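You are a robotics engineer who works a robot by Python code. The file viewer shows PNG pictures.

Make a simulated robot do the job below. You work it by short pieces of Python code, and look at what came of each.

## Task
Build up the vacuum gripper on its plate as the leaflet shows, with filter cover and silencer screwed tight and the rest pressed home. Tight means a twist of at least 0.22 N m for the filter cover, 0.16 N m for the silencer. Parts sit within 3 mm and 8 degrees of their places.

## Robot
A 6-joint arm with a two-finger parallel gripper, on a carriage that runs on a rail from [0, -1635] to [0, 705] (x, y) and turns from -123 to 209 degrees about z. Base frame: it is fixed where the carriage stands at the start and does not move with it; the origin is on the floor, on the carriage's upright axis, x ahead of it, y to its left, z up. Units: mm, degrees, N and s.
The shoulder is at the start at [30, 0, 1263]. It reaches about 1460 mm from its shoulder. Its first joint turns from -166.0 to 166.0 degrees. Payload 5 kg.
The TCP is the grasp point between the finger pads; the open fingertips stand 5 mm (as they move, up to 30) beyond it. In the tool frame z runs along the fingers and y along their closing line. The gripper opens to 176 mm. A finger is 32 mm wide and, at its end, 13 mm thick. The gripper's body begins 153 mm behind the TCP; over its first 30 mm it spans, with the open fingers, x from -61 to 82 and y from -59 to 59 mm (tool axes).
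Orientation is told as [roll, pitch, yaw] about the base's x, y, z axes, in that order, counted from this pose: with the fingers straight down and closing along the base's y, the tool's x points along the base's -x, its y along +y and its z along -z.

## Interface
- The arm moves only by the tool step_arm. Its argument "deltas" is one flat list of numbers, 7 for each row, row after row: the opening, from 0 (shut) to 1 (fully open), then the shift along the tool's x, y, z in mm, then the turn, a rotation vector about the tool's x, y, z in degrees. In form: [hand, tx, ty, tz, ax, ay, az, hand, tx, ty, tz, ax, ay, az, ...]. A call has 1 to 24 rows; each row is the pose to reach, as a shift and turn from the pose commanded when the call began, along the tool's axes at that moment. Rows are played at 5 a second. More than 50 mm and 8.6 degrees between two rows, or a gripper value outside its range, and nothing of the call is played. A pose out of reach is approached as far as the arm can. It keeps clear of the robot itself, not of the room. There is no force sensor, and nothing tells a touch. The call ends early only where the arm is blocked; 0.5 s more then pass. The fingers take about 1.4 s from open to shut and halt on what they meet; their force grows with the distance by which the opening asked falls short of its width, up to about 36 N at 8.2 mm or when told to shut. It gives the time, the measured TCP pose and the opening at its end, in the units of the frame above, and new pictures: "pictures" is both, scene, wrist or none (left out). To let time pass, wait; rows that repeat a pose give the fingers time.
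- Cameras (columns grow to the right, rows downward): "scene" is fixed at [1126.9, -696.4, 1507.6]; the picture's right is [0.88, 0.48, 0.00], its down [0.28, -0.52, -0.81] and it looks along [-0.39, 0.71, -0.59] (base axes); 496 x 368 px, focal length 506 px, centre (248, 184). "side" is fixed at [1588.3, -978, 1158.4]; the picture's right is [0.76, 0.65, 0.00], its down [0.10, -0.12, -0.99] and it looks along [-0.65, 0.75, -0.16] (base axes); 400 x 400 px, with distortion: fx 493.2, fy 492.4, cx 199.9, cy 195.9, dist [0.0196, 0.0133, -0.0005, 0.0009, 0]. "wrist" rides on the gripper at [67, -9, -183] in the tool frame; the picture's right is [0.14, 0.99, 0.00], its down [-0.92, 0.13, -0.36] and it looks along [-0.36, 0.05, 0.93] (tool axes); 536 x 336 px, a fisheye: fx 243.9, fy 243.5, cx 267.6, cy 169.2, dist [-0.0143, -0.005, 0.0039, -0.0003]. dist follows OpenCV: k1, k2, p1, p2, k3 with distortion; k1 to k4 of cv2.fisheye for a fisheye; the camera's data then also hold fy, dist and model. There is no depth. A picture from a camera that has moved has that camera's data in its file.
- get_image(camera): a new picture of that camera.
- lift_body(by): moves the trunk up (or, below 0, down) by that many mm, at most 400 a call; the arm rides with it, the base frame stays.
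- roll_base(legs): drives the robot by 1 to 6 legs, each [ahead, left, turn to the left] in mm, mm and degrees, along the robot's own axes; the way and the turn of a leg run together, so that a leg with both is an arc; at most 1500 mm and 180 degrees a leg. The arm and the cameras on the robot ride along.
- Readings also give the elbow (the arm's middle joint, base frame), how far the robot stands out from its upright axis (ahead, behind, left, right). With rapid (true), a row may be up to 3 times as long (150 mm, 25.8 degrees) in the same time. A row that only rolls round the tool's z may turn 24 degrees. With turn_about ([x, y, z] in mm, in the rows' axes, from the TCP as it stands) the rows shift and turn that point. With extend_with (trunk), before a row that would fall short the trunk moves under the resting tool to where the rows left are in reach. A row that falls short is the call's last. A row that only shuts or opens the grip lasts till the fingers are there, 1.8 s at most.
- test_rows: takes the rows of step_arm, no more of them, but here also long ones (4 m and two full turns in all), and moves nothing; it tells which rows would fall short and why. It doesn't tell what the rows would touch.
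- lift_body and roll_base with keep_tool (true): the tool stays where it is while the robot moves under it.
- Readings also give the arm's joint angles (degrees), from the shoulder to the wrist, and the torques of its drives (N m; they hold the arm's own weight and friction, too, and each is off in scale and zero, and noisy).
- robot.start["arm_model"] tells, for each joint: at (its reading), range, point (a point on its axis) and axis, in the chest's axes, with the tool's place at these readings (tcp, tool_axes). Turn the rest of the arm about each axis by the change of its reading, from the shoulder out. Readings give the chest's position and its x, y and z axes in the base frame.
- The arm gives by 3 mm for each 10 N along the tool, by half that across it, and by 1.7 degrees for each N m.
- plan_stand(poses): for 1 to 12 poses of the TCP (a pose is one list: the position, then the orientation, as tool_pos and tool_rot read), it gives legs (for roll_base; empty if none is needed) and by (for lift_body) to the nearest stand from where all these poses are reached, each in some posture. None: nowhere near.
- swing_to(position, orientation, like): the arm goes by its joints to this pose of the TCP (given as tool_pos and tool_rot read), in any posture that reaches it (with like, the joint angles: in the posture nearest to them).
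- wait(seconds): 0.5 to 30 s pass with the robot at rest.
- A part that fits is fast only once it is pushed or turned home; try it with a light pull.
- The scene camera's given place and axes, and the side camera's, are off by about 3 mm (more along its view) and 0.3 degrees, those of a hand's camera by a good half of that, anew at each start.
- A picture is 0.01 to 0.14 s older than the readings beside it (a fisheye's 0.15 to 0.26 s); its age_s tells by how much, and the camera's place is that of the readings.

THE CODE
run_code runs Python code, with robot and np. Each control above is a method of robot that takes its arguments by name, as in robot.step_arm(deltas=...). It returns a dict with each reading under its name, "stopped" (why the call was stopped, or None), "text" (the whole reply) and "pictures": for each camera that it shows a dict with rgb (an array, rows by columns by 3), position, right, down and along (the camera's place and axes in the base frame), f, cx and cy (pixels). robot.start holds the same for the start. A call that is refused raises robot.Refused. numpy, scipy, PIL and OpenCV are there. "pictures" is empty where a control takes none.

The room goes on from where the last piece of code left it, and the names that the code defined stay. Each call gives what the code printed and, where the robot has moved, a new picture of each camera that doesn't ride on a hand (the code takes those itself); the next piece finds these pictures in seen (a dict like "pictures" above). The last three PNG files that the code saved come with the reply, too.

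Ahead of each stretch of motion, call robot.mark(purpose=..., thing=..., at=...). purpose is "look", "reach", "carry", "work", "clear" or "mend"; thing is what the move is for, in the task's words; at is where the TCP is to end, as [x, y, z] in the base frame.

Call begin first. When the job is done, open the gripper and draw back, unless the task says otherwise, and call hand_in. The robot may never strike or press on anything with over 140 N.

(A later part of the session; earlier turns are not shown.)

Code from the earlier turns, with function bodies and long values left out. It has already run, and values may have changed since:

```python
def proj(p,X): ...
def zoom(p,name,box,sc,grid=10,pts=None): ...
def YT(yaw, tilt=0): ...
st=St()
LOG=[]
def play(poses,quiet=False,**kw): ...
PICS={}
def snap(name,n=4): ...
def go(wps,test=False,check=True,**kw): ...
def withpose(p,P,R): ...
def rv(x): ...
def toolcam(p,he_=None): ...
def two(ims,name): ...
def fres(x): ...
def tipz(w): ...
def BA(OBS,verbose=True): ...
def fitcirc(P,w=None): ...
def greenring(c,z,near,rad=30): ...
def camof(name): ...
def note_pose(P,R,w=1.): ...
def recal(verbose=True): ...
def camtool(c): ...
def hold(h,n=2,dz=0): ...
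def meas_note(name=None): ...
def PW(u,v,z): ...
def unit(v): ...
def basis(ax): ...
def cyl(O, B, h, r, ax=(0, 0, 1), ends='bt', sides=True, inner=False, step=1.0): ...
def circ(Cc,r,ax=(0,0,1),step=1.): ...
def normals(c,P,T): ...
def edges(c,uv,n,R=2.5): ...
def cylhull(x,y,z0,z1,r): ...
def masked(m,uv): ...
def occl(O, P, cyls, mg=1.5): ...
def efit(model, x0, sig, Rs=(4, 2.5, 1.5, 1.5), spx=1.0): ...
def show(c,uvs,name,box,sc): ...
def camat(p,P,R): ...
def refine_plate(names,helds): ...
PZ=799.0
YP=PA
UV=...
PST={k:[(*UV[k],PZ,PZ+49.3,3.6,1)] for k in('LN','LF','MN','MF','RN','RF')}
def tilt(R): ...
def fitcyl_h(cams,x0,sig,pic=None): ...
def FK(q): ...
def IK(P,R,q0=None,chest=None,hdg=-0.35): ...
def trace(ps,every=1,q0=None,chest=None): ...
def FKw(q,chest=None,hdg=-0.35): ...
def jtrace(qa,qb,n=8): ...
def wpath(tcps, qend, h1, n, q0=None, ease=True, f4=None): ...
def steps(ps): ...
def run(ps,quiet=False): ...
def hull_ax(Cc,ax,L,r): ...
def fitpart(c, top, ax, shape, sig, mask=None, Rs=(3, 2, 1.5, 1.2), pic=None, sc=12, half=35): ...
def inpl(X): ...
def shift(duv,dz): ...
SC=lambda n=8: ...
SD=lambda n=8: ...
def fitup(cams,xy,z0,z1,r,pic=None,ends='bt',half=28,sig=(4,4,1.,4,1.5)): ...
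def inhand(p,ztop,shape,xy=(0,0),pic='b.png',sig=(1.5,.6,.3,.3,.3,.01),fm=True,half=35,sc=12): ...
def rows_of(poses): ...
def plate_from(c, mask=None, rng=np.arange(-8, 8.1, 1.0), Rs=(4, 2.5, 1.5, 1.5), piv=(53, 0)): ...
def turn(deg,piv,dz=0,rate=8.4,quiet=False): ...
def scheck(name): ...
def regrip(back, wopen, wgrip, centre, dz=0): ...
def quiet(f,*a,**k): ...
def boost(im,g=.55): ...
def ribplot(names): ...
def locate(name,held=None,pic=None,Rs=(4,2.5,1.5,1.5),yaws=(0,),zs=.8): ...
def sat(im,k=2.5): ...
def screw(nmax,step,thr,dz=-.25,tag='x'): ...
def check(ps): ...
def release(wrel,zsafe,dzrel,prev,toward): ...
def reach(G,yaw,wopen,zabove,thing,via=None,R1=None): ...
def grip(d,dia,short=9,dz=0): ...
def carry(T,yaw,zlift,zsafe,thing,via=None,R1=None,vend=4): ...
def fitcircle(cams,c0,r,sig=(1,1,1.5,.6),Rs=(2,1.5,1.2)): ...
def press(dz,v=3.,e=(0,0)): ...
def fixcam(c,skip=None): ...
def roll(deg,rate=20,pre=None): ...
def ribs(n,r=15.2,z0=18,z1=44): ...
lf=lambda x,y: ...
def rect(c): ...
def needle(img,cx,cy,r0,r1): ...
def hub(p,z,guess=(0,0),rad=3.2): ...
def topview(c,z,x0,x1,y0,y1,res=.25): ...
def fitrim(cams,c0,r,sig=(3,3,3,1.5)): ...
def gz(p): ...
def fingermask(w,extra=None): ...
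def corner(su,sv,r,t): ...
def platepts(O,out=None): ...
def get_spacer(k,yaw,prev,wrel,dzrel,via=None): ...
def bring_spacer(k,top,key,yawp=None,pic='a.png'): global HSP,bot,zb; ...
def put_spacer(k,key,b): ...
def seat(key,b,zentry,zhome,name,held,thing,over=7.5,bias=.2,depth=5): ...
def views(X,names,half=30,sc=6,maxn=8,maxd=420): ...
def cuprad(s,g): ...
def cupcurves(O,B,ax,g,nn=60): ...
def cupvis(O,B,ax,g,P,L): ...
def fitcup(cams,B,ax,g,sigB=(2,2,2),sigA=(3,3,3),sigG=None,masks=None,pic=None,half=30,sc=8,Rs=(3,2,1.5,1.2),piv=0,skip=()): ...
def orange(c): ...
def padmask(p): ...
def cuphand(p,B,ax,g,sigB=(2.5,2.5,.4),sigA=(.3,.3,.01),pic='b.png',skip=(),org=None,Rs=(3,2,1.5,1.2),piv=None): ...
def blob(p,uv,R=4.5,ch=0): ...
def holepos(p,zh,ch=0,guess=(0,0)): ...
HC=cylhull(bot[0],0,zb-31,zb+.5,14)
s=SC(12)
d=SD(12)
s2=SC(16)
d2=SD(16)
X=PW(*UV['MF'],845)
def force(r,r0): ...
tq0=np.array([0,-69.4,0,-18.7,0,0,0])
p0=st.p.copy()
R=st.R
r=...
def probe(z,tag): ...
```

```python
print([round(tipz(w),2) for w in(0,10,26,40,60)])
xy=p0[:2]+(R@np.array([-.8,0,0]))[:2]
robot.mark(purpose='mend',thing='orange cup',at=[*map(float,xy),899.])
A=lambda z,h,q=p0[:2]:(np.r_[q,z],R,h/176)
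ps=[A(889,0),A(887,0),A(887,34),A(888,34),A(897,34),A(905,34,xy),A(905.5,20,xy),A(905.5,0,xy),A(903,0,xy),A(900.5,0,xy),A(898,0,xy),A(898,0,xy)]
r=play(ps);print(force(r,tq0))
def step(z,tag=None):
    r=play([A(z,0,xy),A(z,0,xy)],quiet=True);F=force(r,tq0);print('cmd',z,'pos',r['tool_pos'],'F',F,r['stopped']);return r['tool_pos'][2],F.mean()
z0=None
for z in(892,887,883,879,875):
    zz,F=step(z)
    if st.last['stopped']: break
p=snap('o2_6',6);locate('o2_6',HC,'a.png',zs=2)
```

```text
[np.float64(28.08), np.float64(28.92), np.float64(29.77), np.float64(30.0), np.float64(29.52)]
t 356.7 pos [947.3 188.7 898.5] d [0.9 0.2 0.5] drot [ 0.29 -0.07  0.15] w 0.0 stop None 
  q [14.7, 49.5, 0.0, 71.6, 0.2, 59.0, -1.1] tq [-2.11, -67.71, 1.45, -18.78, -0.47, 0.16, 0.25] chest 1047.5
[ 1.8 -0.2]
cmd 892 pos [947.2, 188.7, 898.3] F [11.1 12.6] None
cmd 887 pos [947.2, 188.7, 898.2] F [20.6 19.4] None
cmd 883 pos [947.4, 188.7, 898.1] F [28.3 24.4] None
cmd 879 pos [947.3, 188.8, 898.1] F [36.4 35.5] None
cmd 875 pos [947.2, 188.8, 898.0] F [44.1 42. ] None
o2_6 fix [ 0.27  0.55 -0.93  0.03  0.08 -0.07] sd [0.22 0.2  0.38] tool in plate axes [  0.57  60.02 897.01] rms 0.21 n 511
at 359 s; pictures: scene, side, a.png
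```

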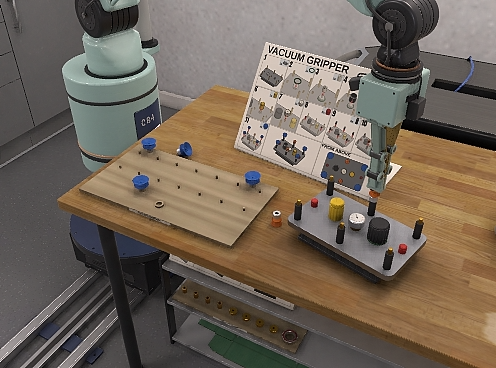

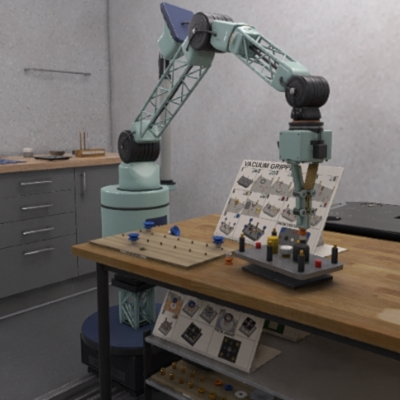

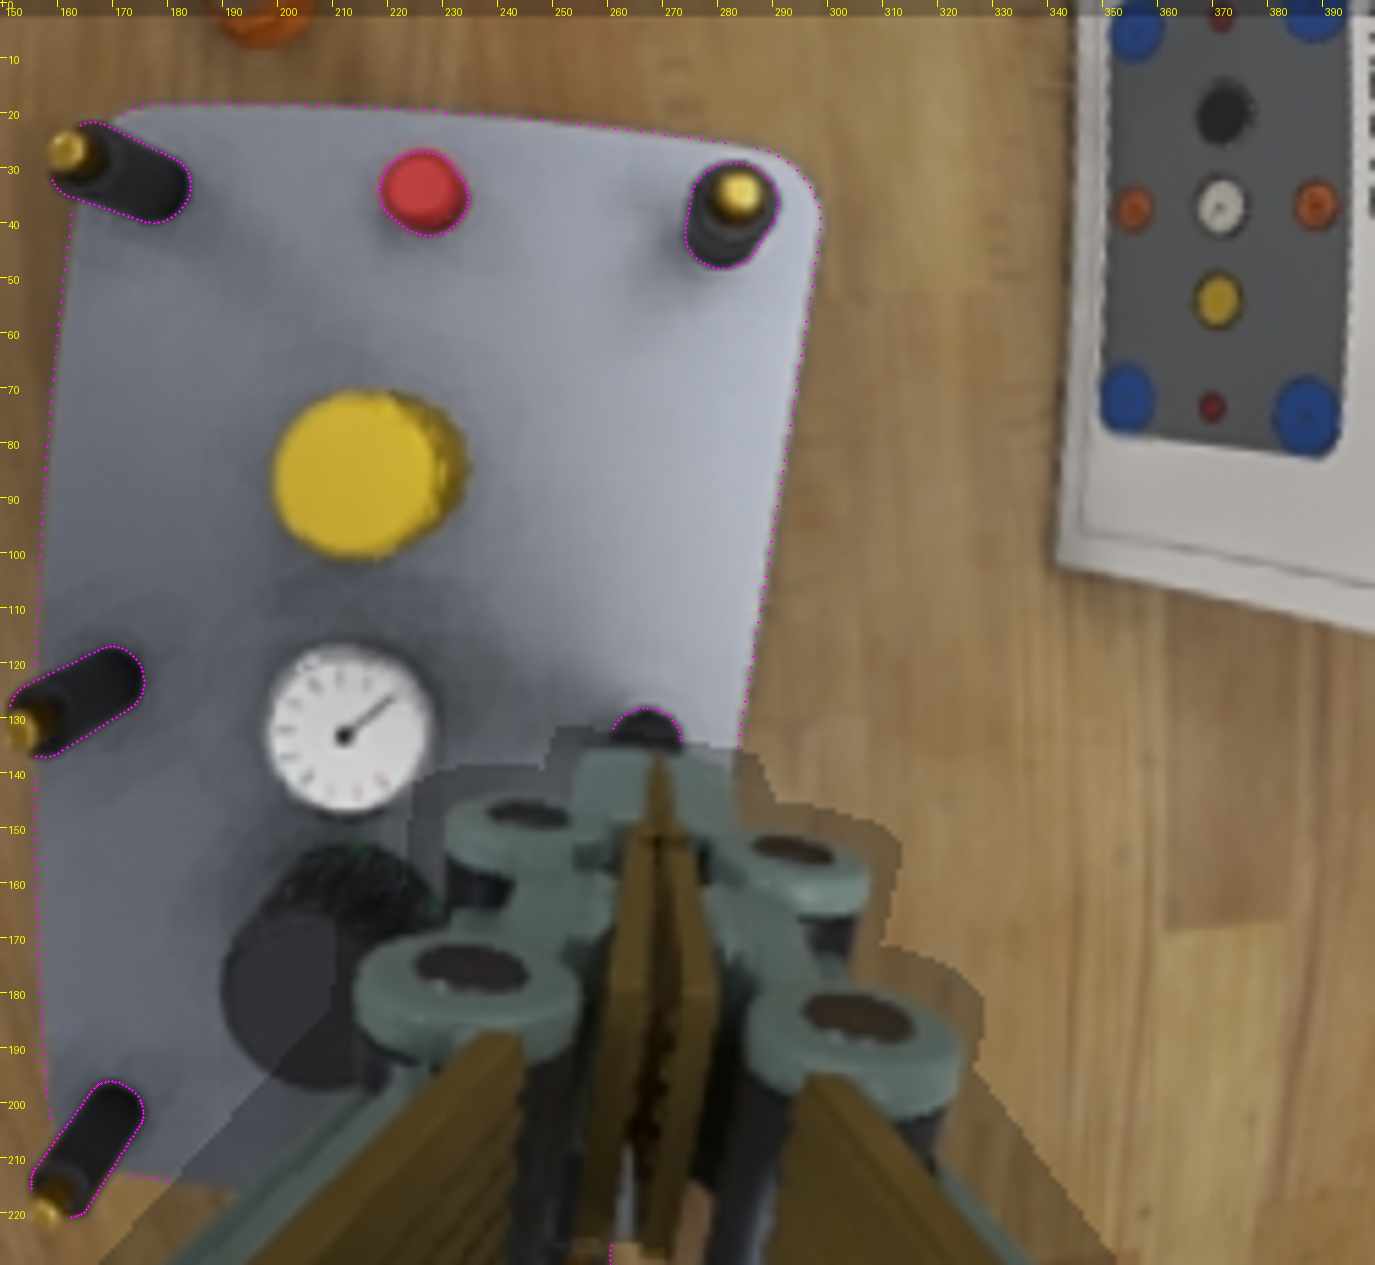

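```python
robot.mark(purpose='work',thing='orange cup',at=[*map(float,p0[:2]),889.])
ps=[A(886,0,xy),A(898,0,xy),A(904,0,xy),A(905,34),A(905,34),A(896,34),A(888,34),A(886,34),A(886,27),A(886,0)]
r=play(ps);print(force(r,tq0));z00=r['tool_pos'][2]
p=snap('v0',4)
def edge(p):
    a=p['rgb'].astype(float)[166:176,264:269,2].mean(1);return np.interp(75,np.maximum.accumulate(a),np.arange(166,176)).round(2)
print(edge(p))
for z in(887,888,889,890,891):
    r=play([A(z,0)],quiet=True);F=force(r,tq0);print('cmd',z,'pos',r['tool_pos'],'F',F,'w',r['grip_width'],edge(snap('v',3)))
    if r['tool_pos'][2]>z00+1.6 or F.mean()<-4.5: break
```

```text
t 362.0 pos [944.8 188.6 887.2] d [-0.9 -0.1  1.2] drot [ 0.24 -0.27  0.25] w 25.2 stop None 
  q [14.7, 49.7, 0.0, 72.7, 0.3, 57.4, -1.2] tq [-0.71, -69.04, 2.01, -18.32, -0.83, 0.34, 0.49] chest 1048.1
[0.4 0.9]
173.45
cmd 887 pos [944.8, 188.6, 887.2] F [-4.2 -4.4] w 25.2 173.47
cmd 888 pos [944.9, 188.6, 887.2] F [-5.3 -5.8] w 25.2 173.47
at 363 s; pictures: scene, side
```

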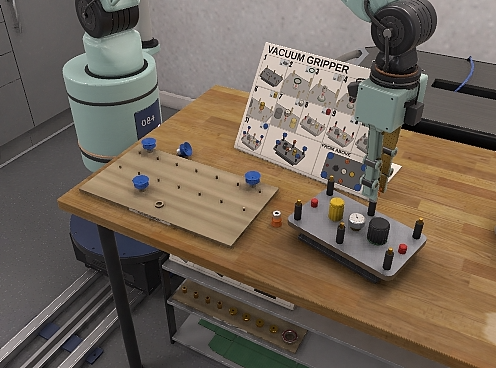

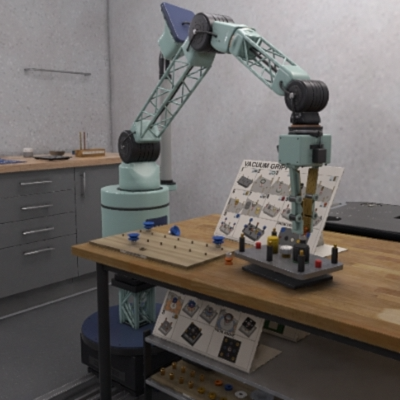

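```python
for z in(889,890,891):
    r=play([A(z,0)],quiet=True);F=force(r,tq0);print('cmd',z,'pos',r['tool_pos'],'F',F,'w',r['grip_width'],edge(snap('v',3)),r['clock'])
    if r['tool_pos'][2]>z00+1.2 or F.mean()<-9: break
```

```text
cmd 889 pos [944.9, 188.6, 887.2] F [-7.3 -8.6] w 25.2 173.56 363.2
cmd 890 pos [944.9, 188.6, 887.2] F [-10.7  -8.2] w 25.2 173.52 363.6
at 364 s; pictures: scene, side
```

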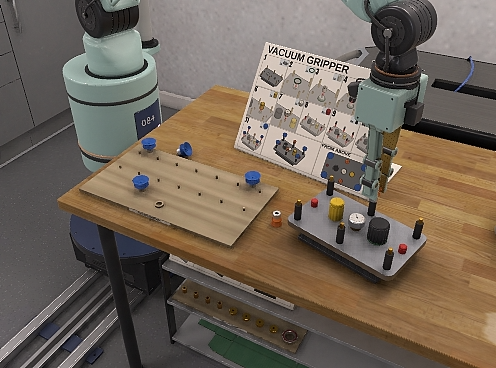

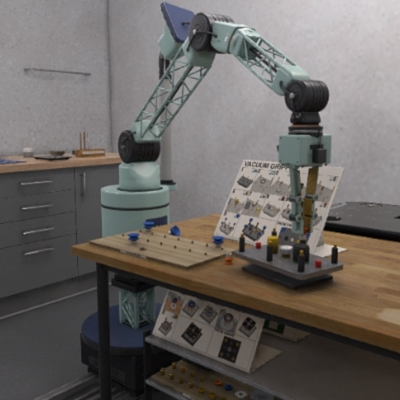

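```python
robot.mark(purpose='clear',thing='orange cup',at=[*map(float,p0[:2]),890.])
r=play([A(890,36),A(890,36)],quiet=True);print(r['tool_pos'],force(r,tq0),r['grip_width'])
# loads of earlier presses, from the log
Q=np.array([l[3]['joint angles'] for l in LOG]);TQ=np.array([l[3]['joint torques'] for l in LOG])
for i,l in enumerate(LOG):
    r=l[3];P=np.array(r['tool_pos']);u=inpl(P)
    if abs(u[0])<135 and abs(u[1])<90 and u[2]<900 and r['clock']<270:
        print(i,r['clock'],u.round(1),'lag',(P[2]-l[0][2]).round(1),'tilt',int(round(np.degrees(np.arccos(-l[1][2,2])))),'w',r['grip_width'],round(l[2]*176,1),'J2',r['joint torques'][1],'J4',r['joint torques'][3])
```

```text
[943.9, 188.6, 890.3] [0.3 1.4] 36.1
6 23.3 [ 54.5   1.3 897.6] lag 0.6 tilt 0 w 41.3 36.5 J2 -74.31 J4 -20.86
7 24.8 [ 53.3   0.3 844.1] lag -0.9 tilt 0 w 41.3 36.5 J2 -74.39 J4 -18.42
8 26.1 [ 51.1   0.4 828.3] lag -0.2 tilt 0 w 41.3 36.5 J2 -69.88 J4 -16.93
9 26.6 [ 51.2   0.4 828.3] lag 1.8 tilt 0 w 41.3 36.5 J2 -68.19 J4 -18.35
15 42.0 [ 53.4 -21.8 864.9] lag -0.8 tilt 45 w 21.1 10.0 J2 -79.19 J4 -18.74
16 43.0 [ 52.7 -24.9 856.3] lag -0.1 tilt 45 w 21.1 10.0 J2 -79.84 J4 -19.62
17 44.2 [ 52.2 -23.3 846. ] lag 2.6 tilt 45 w 21.1 10.0 J2 -75.8 J4 -18.52
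18 45.1 [ 52.2 -23.2 845.7] lag 7.3 tilt 45 w 21.1 10.0 J2 -63.71 J4 -13.57
22 60.4 [ 55.   -1.4 867. ] lag -0.3 tilt 0 w 40.6 35.5 J2 -74.63 J4 -18.96
23 60.9 [ 54.8  -0.9 865.1] lag -0.8 tilt 0 w 40.6 35.5 J2 -75.79 J4 -20.24
24 62.0 [ 53.3  -1.2 856.5] lag 0.1 tilt 0 w 39.8 35.5 J2 -75.22 J4 -20.62
25 62.7 [ 53.4  -1.  856.5] lag 4.1 tilt 0 w 39.8 35.5 J2 -66.73 J4 -16.25
26 67.9 [ 51.5  -0.4 855.1] lag 3.5 tilt 0 w 39.8 35.5 J2 -71.81 J4 -20.42
27 69.8 [ 52.3   1.1 854.6] lag 3.3 tilt 0 w 39.8 35.5 J2 -72.21 J4 -18.01
28 71.2 [ 52.6   0.8 854.3] lag 3.2 tilt 0 w 39.8 35.5 J2 -71.36 J4 -19.99
29 72.4 [ 52.6  -0.9 852.7] lag 1.8 tilt 0 w 39.8 35.5 J2 -70.03 J4 -19.89
30 76.8 [ 52.4   1.4 852.2] lag -0.9 tilt 0 w 41.4 35.5 J2 -75.01 J4 -18.04
31 78.1 [ 52.4   0.9 852.1] lag 0.2 tilt 0 w 41.4 35.5 J2 -72.17 J4 -17.62
32 79.5 [ 53.7  -1.2 852.7] lag 1.0 tilt 0 w 41.4 35.5 J2 -72.46 J4 -17.17
33 80.8 [ 53.5  -1.3 852.6] lag 1.2 tilt 0 w 41.4 35.5 J2 -72.0 J4 -19.49
34 82.2 [ 53.2  -1.3 852.4] lag 1.2 tilt 0 w 41.4 35.5 J2 -72.42 J4 -19.96
35 83.8 [ 50.5  -1.7 851.6] lag 0.7 tilt 0 w 41.4 35.5 J2 -72.09 J4 -21.08
36 85.4 [ 50.7  -1.2 851.1] lag 0.4 tilt 0 w 41.4 35.5 J2 -74.31 J4 -20.64
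37 86.2 [ 51.6  -0.2 850.4] lag -0.1 tilt 0 w 41.4 35.5 J2 -71.18 J4 -21.01
38 91.1 [ 54.3   1.  850.4] lag -0.9 tilt 0 w 41.4 35.5 J2 -75.43 J4 -18.67
39 92.4 [ 54.   -1.  850.7] lag -0.3 tilt 0 w 41.4 35.5 J2 -75.53 J4 -18.95
40 93.8 [ 51.6  -0.7 851.3] lag 0.7 tilt 0 w 41.4 35.5 J2 -75.24 J4 -20.72
41 95.1 [ 52.6  -2.  851.4] lag 1.1 tilt 0 w 41.4 35.5 J2 -74.66 J4 -21.3
42 96.4 [ 51.3  -1.  850.2] lag 0.3 tilt 0 w 41.4 35.5 J2 -73.24 J4 -20.76
43 97.7 [ 50.4  -1.3 850.4] lag 0.8 tilt 0 w 41.4 35.5 J2 -75.4 J4 -22.27
44 98.9 [ 51.6  -0.9 849.8] lag 0.6 tilt 0 w 40.8 35.5 J2 -73.58 J4 -19.65
45 99.8 [ 51.6  -0.9 849.9] lag -3.8 tilt 0 w 40.8 35.5 J2 -82.21 J4 -24.48
46 101.1 [ 51.8  -0.8 849.7] lag 0.2 tilt 0 w 40.8 35.5 J2 -72.42 J4 -20.14
47 107.0 [ 51.5  -0.8 851.3] lag 0.8 tilt 0 w 40.8 30.0 J2 -75.58 J4 -20.53
48 108.1 [ 51.5  -1.  851.2] lag 0.8 tilt 0 w 40.8 30.0 J2 -72.5 J4 -20.56
49 109.2 [ 51.4  -1.  851.1] lag 0.8 tilt 0 w 40.8 30.0 J2 -74.75 J4 -19.86
code135:8: RuntimeWarning: invalid value encountered in arccos
  print(i,r['clock'],u.round(1),'lag',(P[2]-l[0][2]).round(1),'tilt',int(round(np.degrees(np.arccos(-l[1][2,2])))),'w',r['grip_width'],round(l[2]*176,1),'J2',r['joint torques'][1],'J4',r['joint torques'][3])
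Traceback (most recent call last):
  File "code135", line 8, in <module>
    print(i,r['clock'],u.round(1),'lag',(P[2]-l[0][2]).round(1),'tilt',int(round(np.degrees(np.arccos(-l[1][2,2])))),'w',r['grip_width'],round(l[2]*176,1),'J2',r['joint torques'][1],'J4',r['joint torques'][3])
                                                                           ~~~~~^^^^^^^^^^^^^^^^^^^^^^^^^^^^^^^^^^^
ValueError: cannot convert float NaN to integer
at 365 s; pictures: scene, side
```

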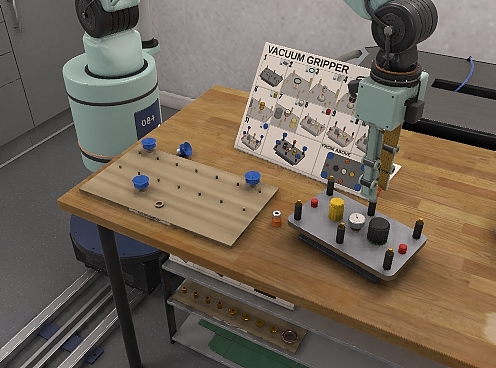

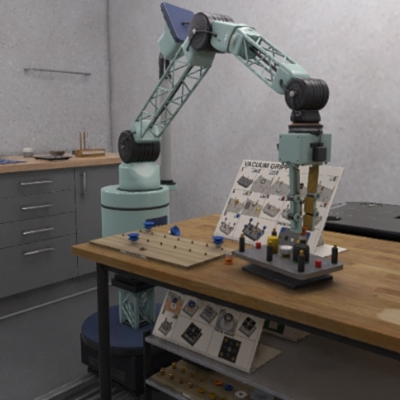

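```python
for i,l in enumerate(LOG):
    r=l[3];P=np.array(r['tool_pos']);u=inpl(P);lag=P[2]-l[0][2]
    if (i<22 and i>4) or (abs(u[0])<135 and abs(u[1])<90 and u[2]<900 and i>128 and (abs(lag)>2.2 or r['grip_width']>0 and i<160 and abs(u[0])<10)):
        print(i,r['clock'],u.round(1),'lag',lag.round(1),'w',r['grip_width'],round(l[2]*176,1),'J2',r['joint torques'][1],'J4',r['joint torques'][3])
```

```text
5 18.7 [-573.  -289.   834.8] lag -1.0 w 41.3 36.5 J2 -38.47 J4 -7.38
6 23.3 [ 54.5   1.3 897.6] lag 0.6 w 41.3 36.5 J2 -74.31 J4 -20.86
7 24.8 [ 53.3   0.3 844.1] lag -0.9 w 41.3 36.5 J2 -74.39 J4 -18.42
8 26.1 [ 51.1   0.4 828.3] lag -0.2 w 41.3 36.5 J2 -69.88 J4 -16.93
9 26.6 [ 51.2   0.4 828.3] lag 1.8 w 41.3 36.5 J2 -68.19 J4 -18.35
10 28.7 [ 35.6 -10.4 902.8] lag -1.7 w 48.6 48.0 J2 -73.14 J4 -19.82
11 33.2 [-419.5 -239.7  827.5] lag 1.0 w 40.8 40.0 J2 -43.27 J4 -3.4
12 34.9 [-411.7 -256.5  783.9] lag -0.8 w 30.5 30.0 J2 -47.35 J4 -0.3
13 35.7 [-411.6 -256.4  783.9] lag -0.8 w 21.6 10.0 J2 -46.42 J4 -1.41
14 36.9 [-413.2 -251.8  829.5] lag -0.2 w 21.6 10.0 J2 -42.23 J4 -3.64
15 42.0 [ 53.4 -21.8 864.9] lag -0.8 w 21.1 10.0 J2 -79.19 J4 -18.74
16 43.0 [ 52.7 -24.9 856.3] lag -0.1 w 21.1 10.0 J2 -79.84 J4 -19.62
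17 44.2 [ 52.2 -23.3 846. ] lag 2.6 w 21.1 10.0 J2 -75.8 J4 -18.52
18 45.1 [ 52.2 -23.2 845.7] lag 7.3 w 21.1 10.0 J2 -63.71 J4 -13.57
19 47.9 [ 52.9 -29.7 906. ] lag -0.4 w 47.7 48.0 J2 -78.14 J4 -18.94
20 52.6 [-588.  -161.5  847. ] lag 1.0 w 57.9 58.0 J2 -32.24 J4 -5.71
21 55.1 [-587.6 -162.8  809.9] lag 0.4 w 40.6 35.5 J2 -36.81 J4 -4.09
133 289.8 [ -0.3  59.1 896.3] lag 0.4 w 15.7 6.5 J2 -69.76 J4 -18.67
134 291.8 [  0.1  60.  852.4] lag 6.8 w 15.7 6.5 J2 -56.49 J4 -13.09
135 293.6 [ -6.7  55.7 897.6] lag 0.6 w 25.7 26.0 J2 -65.59 J4 -17.8
139 303.3 [ -0.  -60.1 896.3] lag -0.2 w 15.5 6.5 J2 -69.89 J4 -18.8
140 305.4 [ -0.1 -61.2 850.7] lag 4.5 w 15.5 6.5 J2 -65.43 J4 -17.03
141 307.1 [ -8.1 -59.7 897.1] lag 0.1 w 25.5 26.0 J2 -69.56 J4 -20.01
146 319.0 [-110.7   59.2  851.2] lag 6.1 w 15.9 6.5 J2 -47.78 J4 -11.27
152 333.5 [-109.6  -60.3  850.6] lag 5.3 w 16.1 6.5 J2 -53.53 J4 -12.66
156 344.1 [ -1.1  61.  899.2] lag -0.2 w 25.0 17.0 J2 -69.15 J4 -19.24
157 345.3 [ -1.1  58.9 891.3] lag 1.7 w 25.0 17.0 J2 -69.64 J4 -17.86
158 346.5 [ -0.8  59.8 886.4] lag 9.3 w 25.0 17.0 J2 -52.72 J4 -12.47
159 348.2 [ -0.8  60.7 893.8] lag 1.7 w 25.6 24.0 J2 -69.56 J4 -18.84
163 350.0 [ -0.5  59.5 889.5] lag 3.9 w 25.6 0 J2 -63.48 J4 -16.03
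164 350.4 [ -0.5  59.5 889.5] lag 5.9 w 25.6 0 J2 -58.36 J4 -14.36
165 350.8 [ -0.4  59.4 889.5] lag 7.9 w 25.6 0 J2 -56.09 J4 -12.98
166 351.2 [ -0.3  59.4 889.4] lag 9.8 w 25.6 0 J2 -53.25 J4 -10.98
167 351.7 [ -0.3  59.9 887.4] lag 9.8 w 25.6 0 J2 -49.11 J4 -10.63
172 357.2 [  0.8  59.8 898.3] lag 6.3 w 0.0 0.0 J2 -58.84 J4 -13.32
173 357.7 [  0.8  59.8 898.2] lag 11.2 w 0.0 0.0 J2 -49.87 J4 -10.41
174 358.3 [  1.   59.8 898.1] lag 15.1 w 0.0 0.0 J2 -42.51 J4 -8.32
175 358.8 [  0.8  59.9 898.1] lag 19.1 w 0.0 0.0 J2 -34.85 J4 -3.55
176 359.3 [  0.7  59.9 898. ] lag 23.0 w 0.0 0.0 J2 -27.45 J4 -0.79
181 363.6 [ -1.4  59.1 887.2] lag -2.8 w 25.2 0.0 J2 -79.51 J4 -22.14
at 365 s; pictures: none, as the robot has not moved
```

```python
for i,l in enumerate(LOG):
    r=l[3];P=np.array(r['tool_pos']);u=inpl(P);lag=P[2]-l[0][2]
    if 49<i<133 and abs(u[0])<135 and abs(u[1])<90:
        print(i,r['clock'],u.round(1),'lag',lag.round(1),'w',r['grip_width'],round(l[2]*176,1),'J2',r['joint torques'][1],'J4',r['joint torques'][3],'J7',r['joint torques'][6])
```

```text
50 110.3 [ 51.2  -1.1 851. ] lag 0.8 w 40.8 30.0 J2 -76.12 J4 -21.19 J7 0.38
51 111.4 [ 51.1  -1.  850.9] lag 0.8 w 40.8 30.0 J2 -74.49 J4 -21.23 J7 0.46
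52 112.5 [ 51.1  -0.8 850.8] lag 0.8 w 40.8 30.0 J2 -76.01 J4 -19.71 J7 0.42
53 114.0 [ 52.1  -0.6 849.6] lag -0.3 w 40.0 30.0 J2 -75.21 J4 -20.43 J7 0.35
54 115.5 [ 52.7  -0.8 849.4] lag -0.3 w 40.0 30.0 J2 -75.06 J4 -21.03 J7 0.47
55 116.7 [ 52.1  -0.9 850. ] lag 0.4 w 40.0 30.0 J2 -75.5 J4 -20.56 J7 0.62
56 118.0 [ 51.8  -0.9 849.8] lag 0.4 w 40.0 30.0 J2 -75.27 J4 -20.5 J7 0.43
57 119.4 [ 51.   -0.4 849. ] lag -0.3 w 40.0 30.0 J2 -74.36 J4 -21.06 J7 0.46
58 120.9 [ 51.   -0.1 848.9] lag -0.3 w 40.0 30.0 J2 -75.64 J4 -21.72 J7 0.64
59 121.6 [ 50.8  -0.1 848.8] lag -0.3 w 40.0 30.0 J2 -73.6 J4 -22.69 J7 0.46
60 126.1 [ 52.6  -0.3 849.7] lag -0.1 w 41.6 30.0 J2 -76.03 J4 -19.09 J7 0.35
61 127.8 [ 52.8  -0.7 849.7] lag -0.0 w 41.6 30.0 J2 -80.02 J4 -22.16 J7 0.62
62 129.0 [ 53.2  -0.7 849. ] lag -0.6 w 39.9 30.0 J2 -78.37 J4 -20.21 J7 0.85
63 129.8 [ 53.2  -0.8 849. ] lag -0.6 w 39.9 30.0 J2 -76.62 J4 -21.43 J7 0.83
64 131.9 [ 45.6  -3.8 897.6] lag 0.6 w 52.9 53.0 J2 -73.25 J4 -19.28 J7 0.35
67 141.3 [-52.1   0.6 860.4] lag -0.5 w 12.0 3.0 J2 -65.48 J4 -17.4 J7 0.41
68 142.5 [-51.2  -1.  850.9] lag 0.0 w 12.0 3.0 J2 -66.22 J4 -16.86 J7 0.6
69 143.7 [-52.5  -0.9 843.1] lag 4.7 w 12.0 3.0 J2 -57.4 J4 -13.85 J7 0.45
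70 144.4 [-51.6   0.7 842.3] lag 7.9 w 12.0 3.0 J2 -50.41 J4 -10.34 J7 0.46
71 146.3 [-57.1  -6.3 897. ] lag -0.0 w 25.9 26.0 J2 -66.49 J4 -17.52 J7 0.37
74 155.6 [-52.2   0.8 863.5] lag 0.0 w 31.4 24.5 J2 -66.37 J4 -16.88 J7 0.46
75 157.0 [-51.8   0.4 850.6] lag 1.6 w 31.4 24.5 J2 -62.19 J4 -15.15 J7 0.36
76 160.3 [-52.8  -0.7 848.9] lag 0.7 w 31.4 24.5 J2 -63.41 J4 -15.57 J7 0.33
77 162.3 [-52.2   0.1 850.5] lag 2.3 w 31.4 24.5 J2 -64.55 J4 -16.92 J7 0.46
78 168.2 [-51.3  -0.9 848.8] lag -0.8 w 30.9 25.3 J2 -66.75 J4 -16.52 J7 0.45
79 170.9 [-52.4  -0.3 848.6] lag -0.1 w 30.9 25.3 J2 -68.43 J4 -19.54 J7 0.46
80 172.3 [-52.    0.8 848.3] lag -0.4 w 30.9 25.3 J2 -68.7 J4 -19.62 J7 0.22
81 174.1 [-51.9  -0.1 847.4] lag -1.3 w 30.9 25.3 J2 -72.54 J4 -19.1 J7 0.37
82 180.7 [-51.4  -0.4 849.4] lag 0.7 w 30.7 25.0 J2 -63.78 J4 -16.71 J7 0.23
83 182.7 [-52.7  -0.  849.1] lag 1.6 w 30.7 25.0 J2 -65.73 J4 -17.42 J7 0.37
84 183.9 [-53.1  -0.7 849. ] lag 1.5 w 30.7 25.0 J2 -66.12 J4 -18.74 J7 0.35
85 185.1 [-51.1   0.7 848.7] lag 1.2 w 30.7 25.0 J2 -63.27 J4 -16.83 J7 0.25
86 186.0 [-50.5   0.5 848.5] lag 1.0 w 30.7 25.0 J2 -64.54 J4 -16.63 J7 0.32
87 186.9 [-51.7   0.2 849. ] lag 1.5 w 30.7 25.0 J2 -64.5 J4 -16.4 J7 0.36
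88 192.1 [-51.3  -1.1 849.3] lag 1.0 w 31.1 23.5 J2 -67.21 J4 -16.97 J7 0.52
89 193.3 [-51.3  -1.1 849.1] lag 1.4 w 31.1 23.5 J2 -63.96 J4 -16.5 J7 0.27
90 194.2 [-51.3  -1.1 848.8] lag 1.1 w 31.6 23.5 J2 -63.49 J4 -16.81 J7 0.62
91 194.9 [-50.8  -0.6 848.8] lag 1.1 w 31.6 23.5 J2 -67.7 J4 -17.41 J7 0.43
92 195.7 [-51.1  -0.9 848.7] lag 1.0 w 31.6 23.5 J2 -66.71 J4 -17.5 J7 0.71
93 196.8 [-51.2  -0.8 848.5] lag 0.8 w 31.1 17.0 J2 -68.02 J4 -16.61 J7 0.56
94 200.8 [-58.1  -4.8 896.1] lag -0.9 w 43.1 43.0 J2 -66.48 J4 -18.1 J7 0.31
98 214.5 [  1.7  -0.5 856.8] lag -1.0 w 35.9 25.0 J2 -71.99 J4 -18.79 J7 0.63
99 215.8 [ -0.5   0.  848.7] lag 0.9 w 35.9 25.0 J2 -71.6 J4 -17.83 J7 0.52
100 216.8 [  0.6  -0.3 844.7] lag 8.9 w 35.9 25.0 J2 -56.03 J4 -13.96 J7 0.42
101 218.7 [ -5.8  -1.2 896.4] lag -0.6 w 42.6 43.0 J2 -71.04 J4 -18.81 J7 0.32
104 227.6 [109.6  -0.3 850.4] lag 0.5 w 15.8 6.5 J2 -78.94 J4 -20.26 J7 0.5
105 228.9 [109.4   0.7 840.9] lag 1.5 w 15.8 6.5 J2 -79.15 J4 -19.92 J7 0.44
106 230.2 [109.8  -1.1 836.1] lag 8.9 w 15.8 6.5 J2 -63.18 J4 -12.71 J7 0.41
107 232.3 [101.3  -0.9 898.7] lag 1.7 w 25.7 26.0 J2 -78.46 J4 -19.78 J7 0.31
113 246.9 [-120.8   -0.5  849.1] lag -1.2 w 15.7 6.5 J2 -62.22 J4 -15.67 J7 0.27
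114 248.2 [-120.5   -0.7  841.4] lag -0.1 w 15.7 6.5 J2 -61.94 J4 -15.6 J7 0.48
115 249.5 [-120.6    0.8  838.3] lag 9.0 w 15.7 6.5 J2 -44.62 J4 -11.53 J7 0.55
116 251.5 [-125.9   -2.5  897.6] lag 0.6 w 25.4 26.0 J2 -59.55 J4 -16.57 J7 0.49
119 259.9 [110.7  59.1 904.3] lag -0.3 w 15.5 6.5 J2 -78.62 J4 -20.37 J7 0.48
120 261.2 [109.2  59.7 893.7] lag -1.1 w 15.5 6.5 J2 -78.32 J4 -21.24 J7 0.32
121 262.8 [109.5  59.5 853.2] lag -1.3 w 15.5 6.5 J2 -80.47 J4 -19.29 J7 0.51
122 263.9 [108.5  59.6 850. ] lag 5.5 w 15.5 6.5 J2 -68.26 J4 -18.27 J7 0.39
123 265.8 [100.8  57.1 897.2] lag 0.2 w 25.5 26.0 J2 -78.2 J4 -20.1 J7 0.57
126 274.9 [108.9 -61.3 905.5] lag 0.4 w 15.8 6.5 J2 -80.67 J4 -21.59 J7 0.35
127 276.1 [109.4 -60.2 895.4] lag -0.4 w 15.8 6.5 J2 -78.87 J4 -20.0 J7 0.62
128 278.2 [107.4 -60.7 851.4] lag 5.9 w 15.8 6.5 J2 -67.33 J4 -15.41 J7 0.57
129 280.0 [100.1 -60.3 898.1] lag 1.1 w 25.8 26.0 J2 -77.87 J4 -20.74 J7 0.41
132 288.6 [ -0.5  58.5 905. ] lag -0.5 w 15.7 6.5 J2 -68.98 J4 -18.66 J7 0.36
at 365 s; pictures: none, as the robot has not moved
```

```python
PST['MF']=[(*UV['MF'],PZ,PZ+39.5,7.6,1),(*UV['MF'],PZ+39.5,PZ+70,12,0)]
G=PW(*UV['nR'],836.5);R=YT(YP)
robot.mark(purpose='reach',thing='red cap',at=[float(a) for a in G])
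go([(np.r_[st.p[:2],912],R,36/176,20),(np.r_[(st.p[:2]+G[:2])/2,920],R,30/176,30),(np.r_[G[:2],905],R,26/176,30),(G+[0,0,10],R,None,22),(G,R,None,6)],blend=.5)
p=snap('k1',6);P,Rl=locate('k1',None,'a.png');print(Rl.T@(PW(*UV['nR'],806)-P))
```

```text
t 367.3 pos [1038.7  103.2  836.5] d [ 0.1 -0.6 -0. ] drot [-0.07  0.12  0.25] w 26.7 stop None 
  q [17.8, 64.3, 0.0, 45.8, -0.1, 69.9, -4.1] tq [-0.46, -80.29, 1.51, -20.83, -0.32, 0.3, 0.44] chest 1048.1
k1 fix [ 1.02 -0.08  0.53  0.03  0.02 -0.03] sd [0.14 0.13 0.3 ] tool in plate axes [111.89   0.07 837.68] rms 0.33 n 276
[ 1.63324105 -0.01405076 31.68608639]
at 367 s; pictures: scene, side, a.png
```

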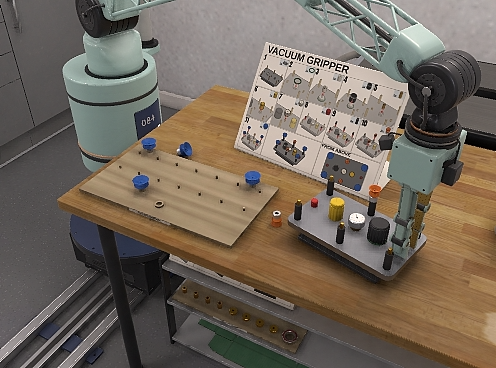

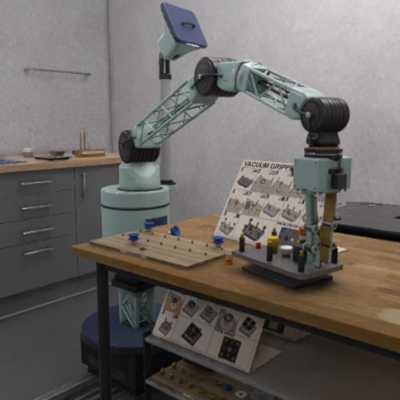

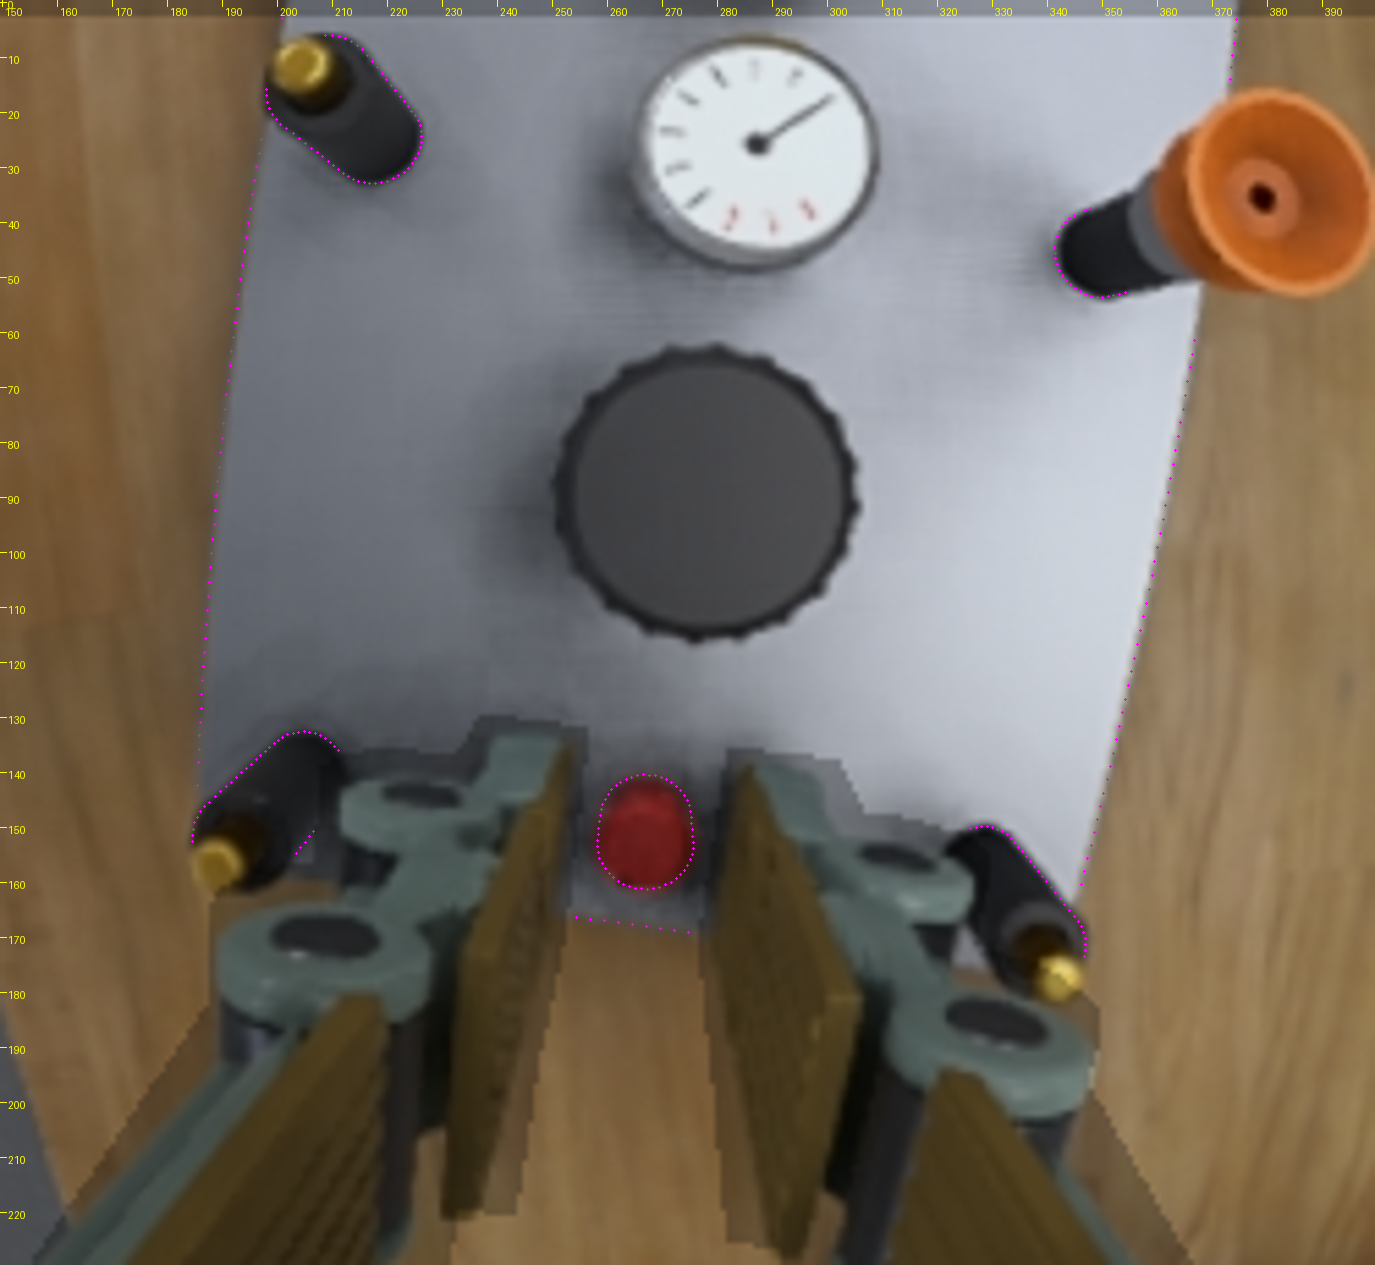

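```python
def pulltest(dia,thing,tq0,nmax=6,Fmax=8.):
    p0=st.p.copy();R=st.R;robot.mark(purpose='work',thing=thing,at=[float(a) for a in p0+[0,0,3]])
    r=play([(p0,R,(dia+1)/176),(p0,R,(dia-9)/176),(p0,R,(dia-9)/176)],quiet=True);z0=r['tool_pos'][2];print('grip',r['tool_pos'],force(r,tq0),r['grip_width'])
    for k in range(1,nmax+1):
        r=play([(p0+[0,0,k],R,st.h)],quiet=True);F=force(r,tq0);print('cmd',st.p[2].round(1),r['tool_pos'],F)
        if r['tool_pos'][2]>z0+1.3: return False
        if F.mean()<-Fmax: return True
    return True
tqR=np.array([0,-79.7,0,-20.5,0,0,0])
print(pulltest(15.7,'red cap',tqR))
```

```text
grip [1038.7, 103.2, 836.7] [-0.7  0.7] 15.5
cmd 837.5 [1038.7, 103.2, 836.7] [-1.6 -1. ]
cmd 838.5 [1038.6, 103.2, 836.7] [-2.8 -1.7]
cmd 839.5 [1038.7, 103.2, 836.7] [-8.1 -3.7]
cmd 840.5 [1039.6, 104.2, 842.1] [2.9 3.3]
False
at 370 s; pictures: scene, side
```

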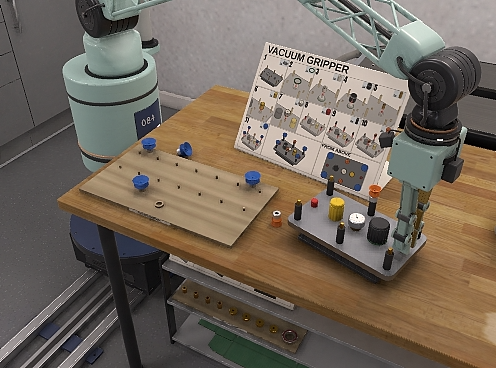

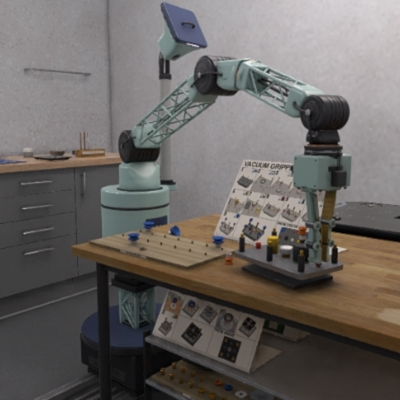

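```python
p0=st.p.copy();R=st.R;robot.mark(purpose='mend',thing='red cap',at=[float(a) for a in p0-[0,0,4]])
for k in range(1,9):
    r=play([(p0-[0,0,k],R,st.h)],quiet=True);print('cmd',st.p[2].round(1),r['tool_pos'],force(r,tqR),r['clock'],r['joint angles'])
```

```text
cmd 839.5 [1038.4, 103.8, 840.0] [1.  4.2] 370.4 [17.7, 63.8, 0.0, 46.5, -0.2, 69.4, -4.1]
cmd 838.5 [1038.8, 103.1, 839.8] [0.8 2.4] 370.9 [17.8, 64.1, 0.0, 46.0, -0.1, 69.9, -4.1]
cmd 837.5 [1039.4, 104.0, 838.2] [0.6 0.7] 371.3 [17.8, 64.2, 0.0, 45.9, -0.1, 69.9, -4.1]
cmd 836.5 [1038.7, 103.3, 836.9] [0.5 2.9] 371.8 [17.8, 64.2, 0.0, 45.9, -0.1, 69.8, -4.1]
cmd 835.5 [1038.7, 103.2, 836.8] [1.9 4.3] 372.0 [17.8, 64.2, 0.0, 45.9, -0.1, 69.8, -4.1]
cmd 834.5 [1038.7, 103.3, 836.8] [4.6 6.7] 372.4 [17.8, 64.2, 0.0, 46.1, -0.1, 69.6, -4.1]
cmd 833.5 [1038.6, 103.4, 836.8] [6.8 7. ] 372.8 [17.7, 64.2, 0.0, 46.1, -0.2, 69.6, -4.0]
cmd 832.5 [1038.6, 103.4, 836.8] [9.7 8.7] 373.2 [17.8, 64.2, 0.0, 46.0, -0.1, 69.7, -4.1]
at 373 s; pictures: scene, side
```

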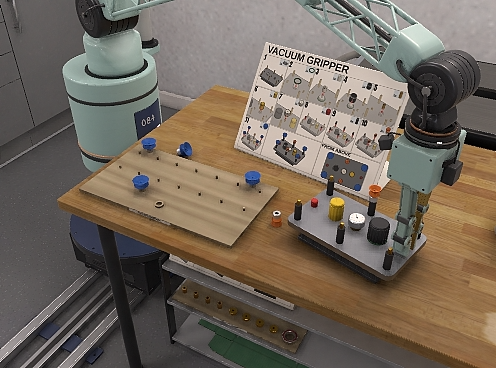

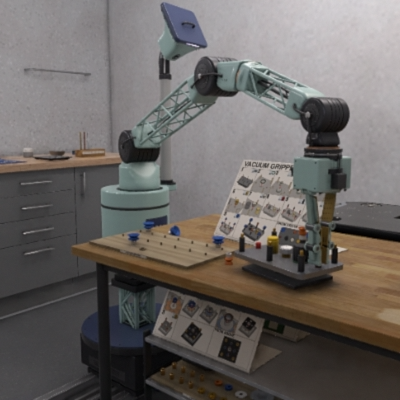

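```python
robot.mark(purpose='work',thing='red cap',at=[float(a) for a in np.r_[p0[:2],837]])
for z in(835,837,838,839):
    r=play([(np.r_[p0[:2],z],R,st.h)],quiet=True);F=force(r,tqR);print('cmd',z,r['tool_pos'],F)
    if r['tool_pos'][2]>837.8 or F.mean()<-3.5: break
```

```text
cmd 835 [1038.7, 103.3, 836.8] [3.5 6.3]
cmd 837 [1038.7, 103.3, 836.8] [-0.4  0.4]
cmd 838 [1039.1, 103.4, 839.1] [1.6 0.5]
at 374 s; pictures: scene, side
```

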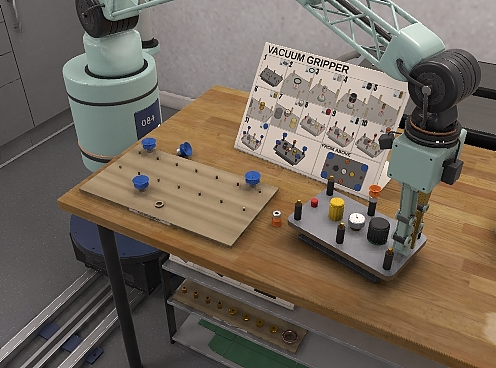

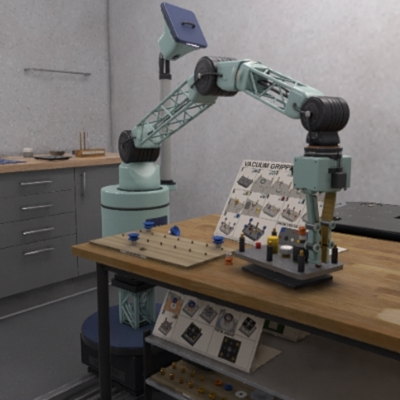

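```python
robot.mark(purpose='mend',thing='red cap',at=[float(a) for a in np.r_[p0[:2],837]])
Z=lambda z:(np.r_[p0[:2],z],R,st.h)
r=play([Z(835),Z(832),Z(829),Z(827.2),Z(827.2)],quiet=True);print('press',r['tool_pos'],force(r,tqR));z0=r['tool_pos'][2]
r=play([Z(831),Z(834.5),Z(836)],quiet=True);print('eased',r['tool_pos'],force(r,tqR))
for z in(837,838,839):
    r=play([Z(z)],quiet=True);F=force(r,tqR);print('cmd',z,r['tool_pos'],F)
    if r['tool_pos'][2]>z0+1 or F.mean()<-3.5: break
```

```text
press [1039.4, 102.8, 836.6] [16.6 19.6]
eased [1039.6, 102.6, 836.7] [1.3 3.9]
cmd 837 [1039.7, 102.5, 836.7] [-2.2  1.2]
cmd 838 [1039.7, 102.5, 836.7] [-3.8  0.8]
cmd 839 [1039.6, 102.5, 836.8] [-4.   0.7]
at 378 s; pictures: scene, side
```

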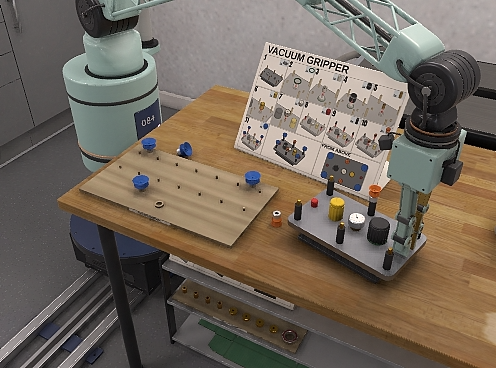

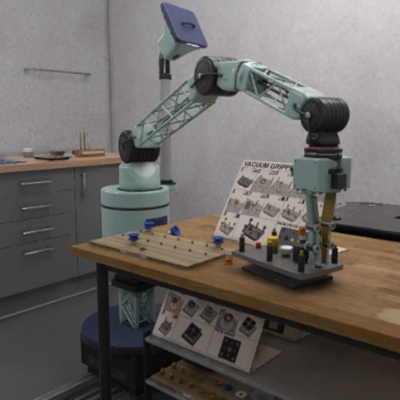

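```python
robot.mark(purpose='clear',thing='red cap',at=[*map(float,p0[:2]),885.])
play([(np.r_[p0[:2],837],R,st.h),(np.r_[p0[:2],836.5],R,18/176),(np.r_[p0[:2],837],R,26/176)],quiet=True)
G=PW(*UV['RN'],851)
robot.mark(purpose='reach',thing='spacer',at=[float(a) for a in G])
go([(np.r_[p0[:2],893],R,26/176,24),(np.r_[G[:2],893],R,None,24),(G+[0,0,8],R,None,16),(G,R,None,6)],blend=.4)
p=snap('k2',6);P,Rl=locate('k2',None);print(Rl.T@(PW(*UV['RN'],830)-P))
tqN=np.array([0,-79.7,0,-20.5,0,0,0])
assert abs((Rl.T@(PW(*UV['RN'],830)-P))[1])<1.2
print(pulltest(15.7,'spacer',tqN,nmax=2,Fmax=3.5))
```

```text
t 381.1 pos [1023.4   46.2  850.8] d [-0.3  0.7 -0.2] drot [-0.02 -0.1   0.25] w 26.1 stop None 
  q [21.0, 64.4, 0.0, 43.7, 0.0, 71.8, -7.4] tq [-2.09, -80.12, 1.64, -20.29, -0.57, 0.3, 0.43] chest 1048.9
k2 fix [ 0.19  0.02  0.07  0.04  0.04 -0.07] sd [0.19 0.11 0.33] tool in plate axes [110.22 -59.96 851.34] rms 0.28 n 396
[ 0.04314221 -0.23559854 21.34485542]
grip [1023.3, 46.1, 850.9] [-0.4  0.3] 15.6
cmd 852.0 [1024.0, 46.3, 852.1] [0.4 1.6]
cmd 853.0 [1023.0, 45.6, 853.6] [ 0.3 -0.2]
False
at 383 s; pictures: scene, side
```

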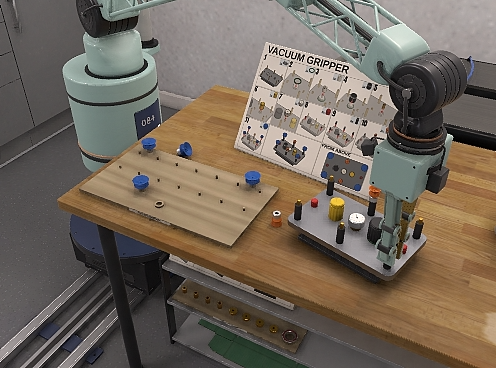

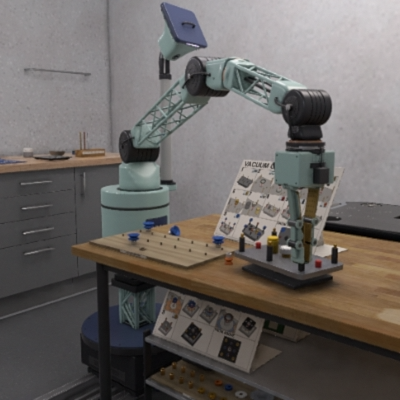

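```python
p0=st.p.copy();R=st.R;Z=lambda z,h=0:(np.r_[p0[:2],z],R,h)
robot.mark(purpose='work',thing='spacer',at=[float(a) for a in np.r_[p0[:2],851]])
r=play([Z(850),Z(846),Z(842),Z(839.5),Z(839.5)],quiet=True);print('press',r['tool_pos'],force(r,tqN))
for z in(837.5,835.5):
    if r['tool_pos'][2]<849.3: break
    r=play([Z(z),Z(z)],quiet=True);print('press',z,r['tool_pos'],force(r,tqN))
z0=r['tool_pos'][2]
r=play([Z(z0-7),Z(z0-3),Z(z0-1)],quiet=True);print('eased',r['tool_pos'],force(r,tqN))
for dz in(.3,1.3,2.2):
    r=play([Z(z0+dz)],quiet=True);F=force(r,tqN);print('cmd',z0+dz,r['tool_pos'],F)
    if r['tool_pos'][2]>z0+1 or F.mean()<-3.5: break
```

```text
press [1025.1, 46.0, 851.3] [19.1 19.3]
press 837.5 [1023.4, 44.2, 848.3] [18.5 19. ]
eased [1023.0, 44.7, 848.3] [1.1 3.8]
cmd 848.5999999999999 [1022.9, 44.7, 848.3] [-0.6  2.2]
cmd 849.5999999999999 [1023.5, 45.5, 850.3] [-1.1  1.6]
at 387 s; pictures: scene, side
```

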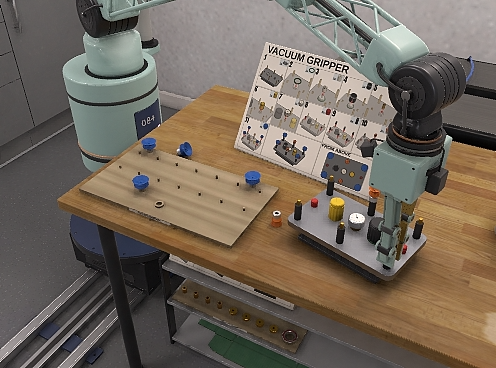

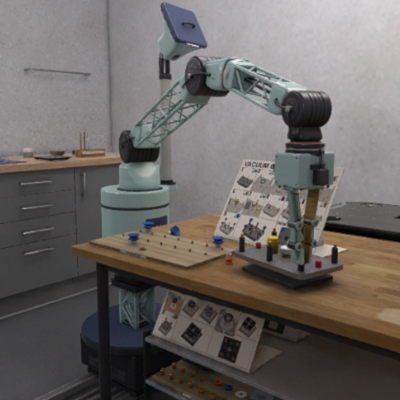

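```python
p=snap('k3',4);P,Rl=locate('k3',cylhull(0,0,5,55,8.5));e=PW(*UV['RN'],P[2])-P;print(e.round(2), st.last['tool_pos'],st.p)
xy=np.array(st.p[:2]);R=st.R;Z=lambda z,h=0:(np.r_[xy,z],R,h/176)
robot.mark(purpose='work',thing='spacer',at=[*map(float,xy),868.])
r=play([Z(847.5,6),Z(847.5,22),Z(850,22),Z(862,22),Z(871.5,22),Z(872,10),Z(872,10),Z(869.5,10),Z(866,10),Z(866,10)],quiet=True);print(r['tool_pos'],force(r,tqN),r['grip_width'])
p=snap('k4',4);P,Rl=locate('k4',None,'a.png');print((Rl.T@(PW(*UV['RN'],839)-P)).round(2))
```

```text
k3 fix [ 0.25 -0.44 -1.09  0.    0.01 -0.08] sd [0.22 0.14 0.34] tool in plate axes [110.2  -60.14 848.99] rms 0.3 n 351
[-0.01 -0.06  0.  ] [1023.5, 45.5, 850.3] [1023.74081801   45.47620634  849.6       ]
[1023.9, 45.9, 867.1] [2.5 2.8] 9.2
k4 fix [ 0.48  0.11 -0.36  0.02  0.02 -0.08] sd [0.23 0.16 0.35] tool in plate axes [109.85 -60.06 867.21] rms 0.29 n 369
[-0.23 -0.07 28.21]
at 390 s; pictures: scene, side, a.png
```

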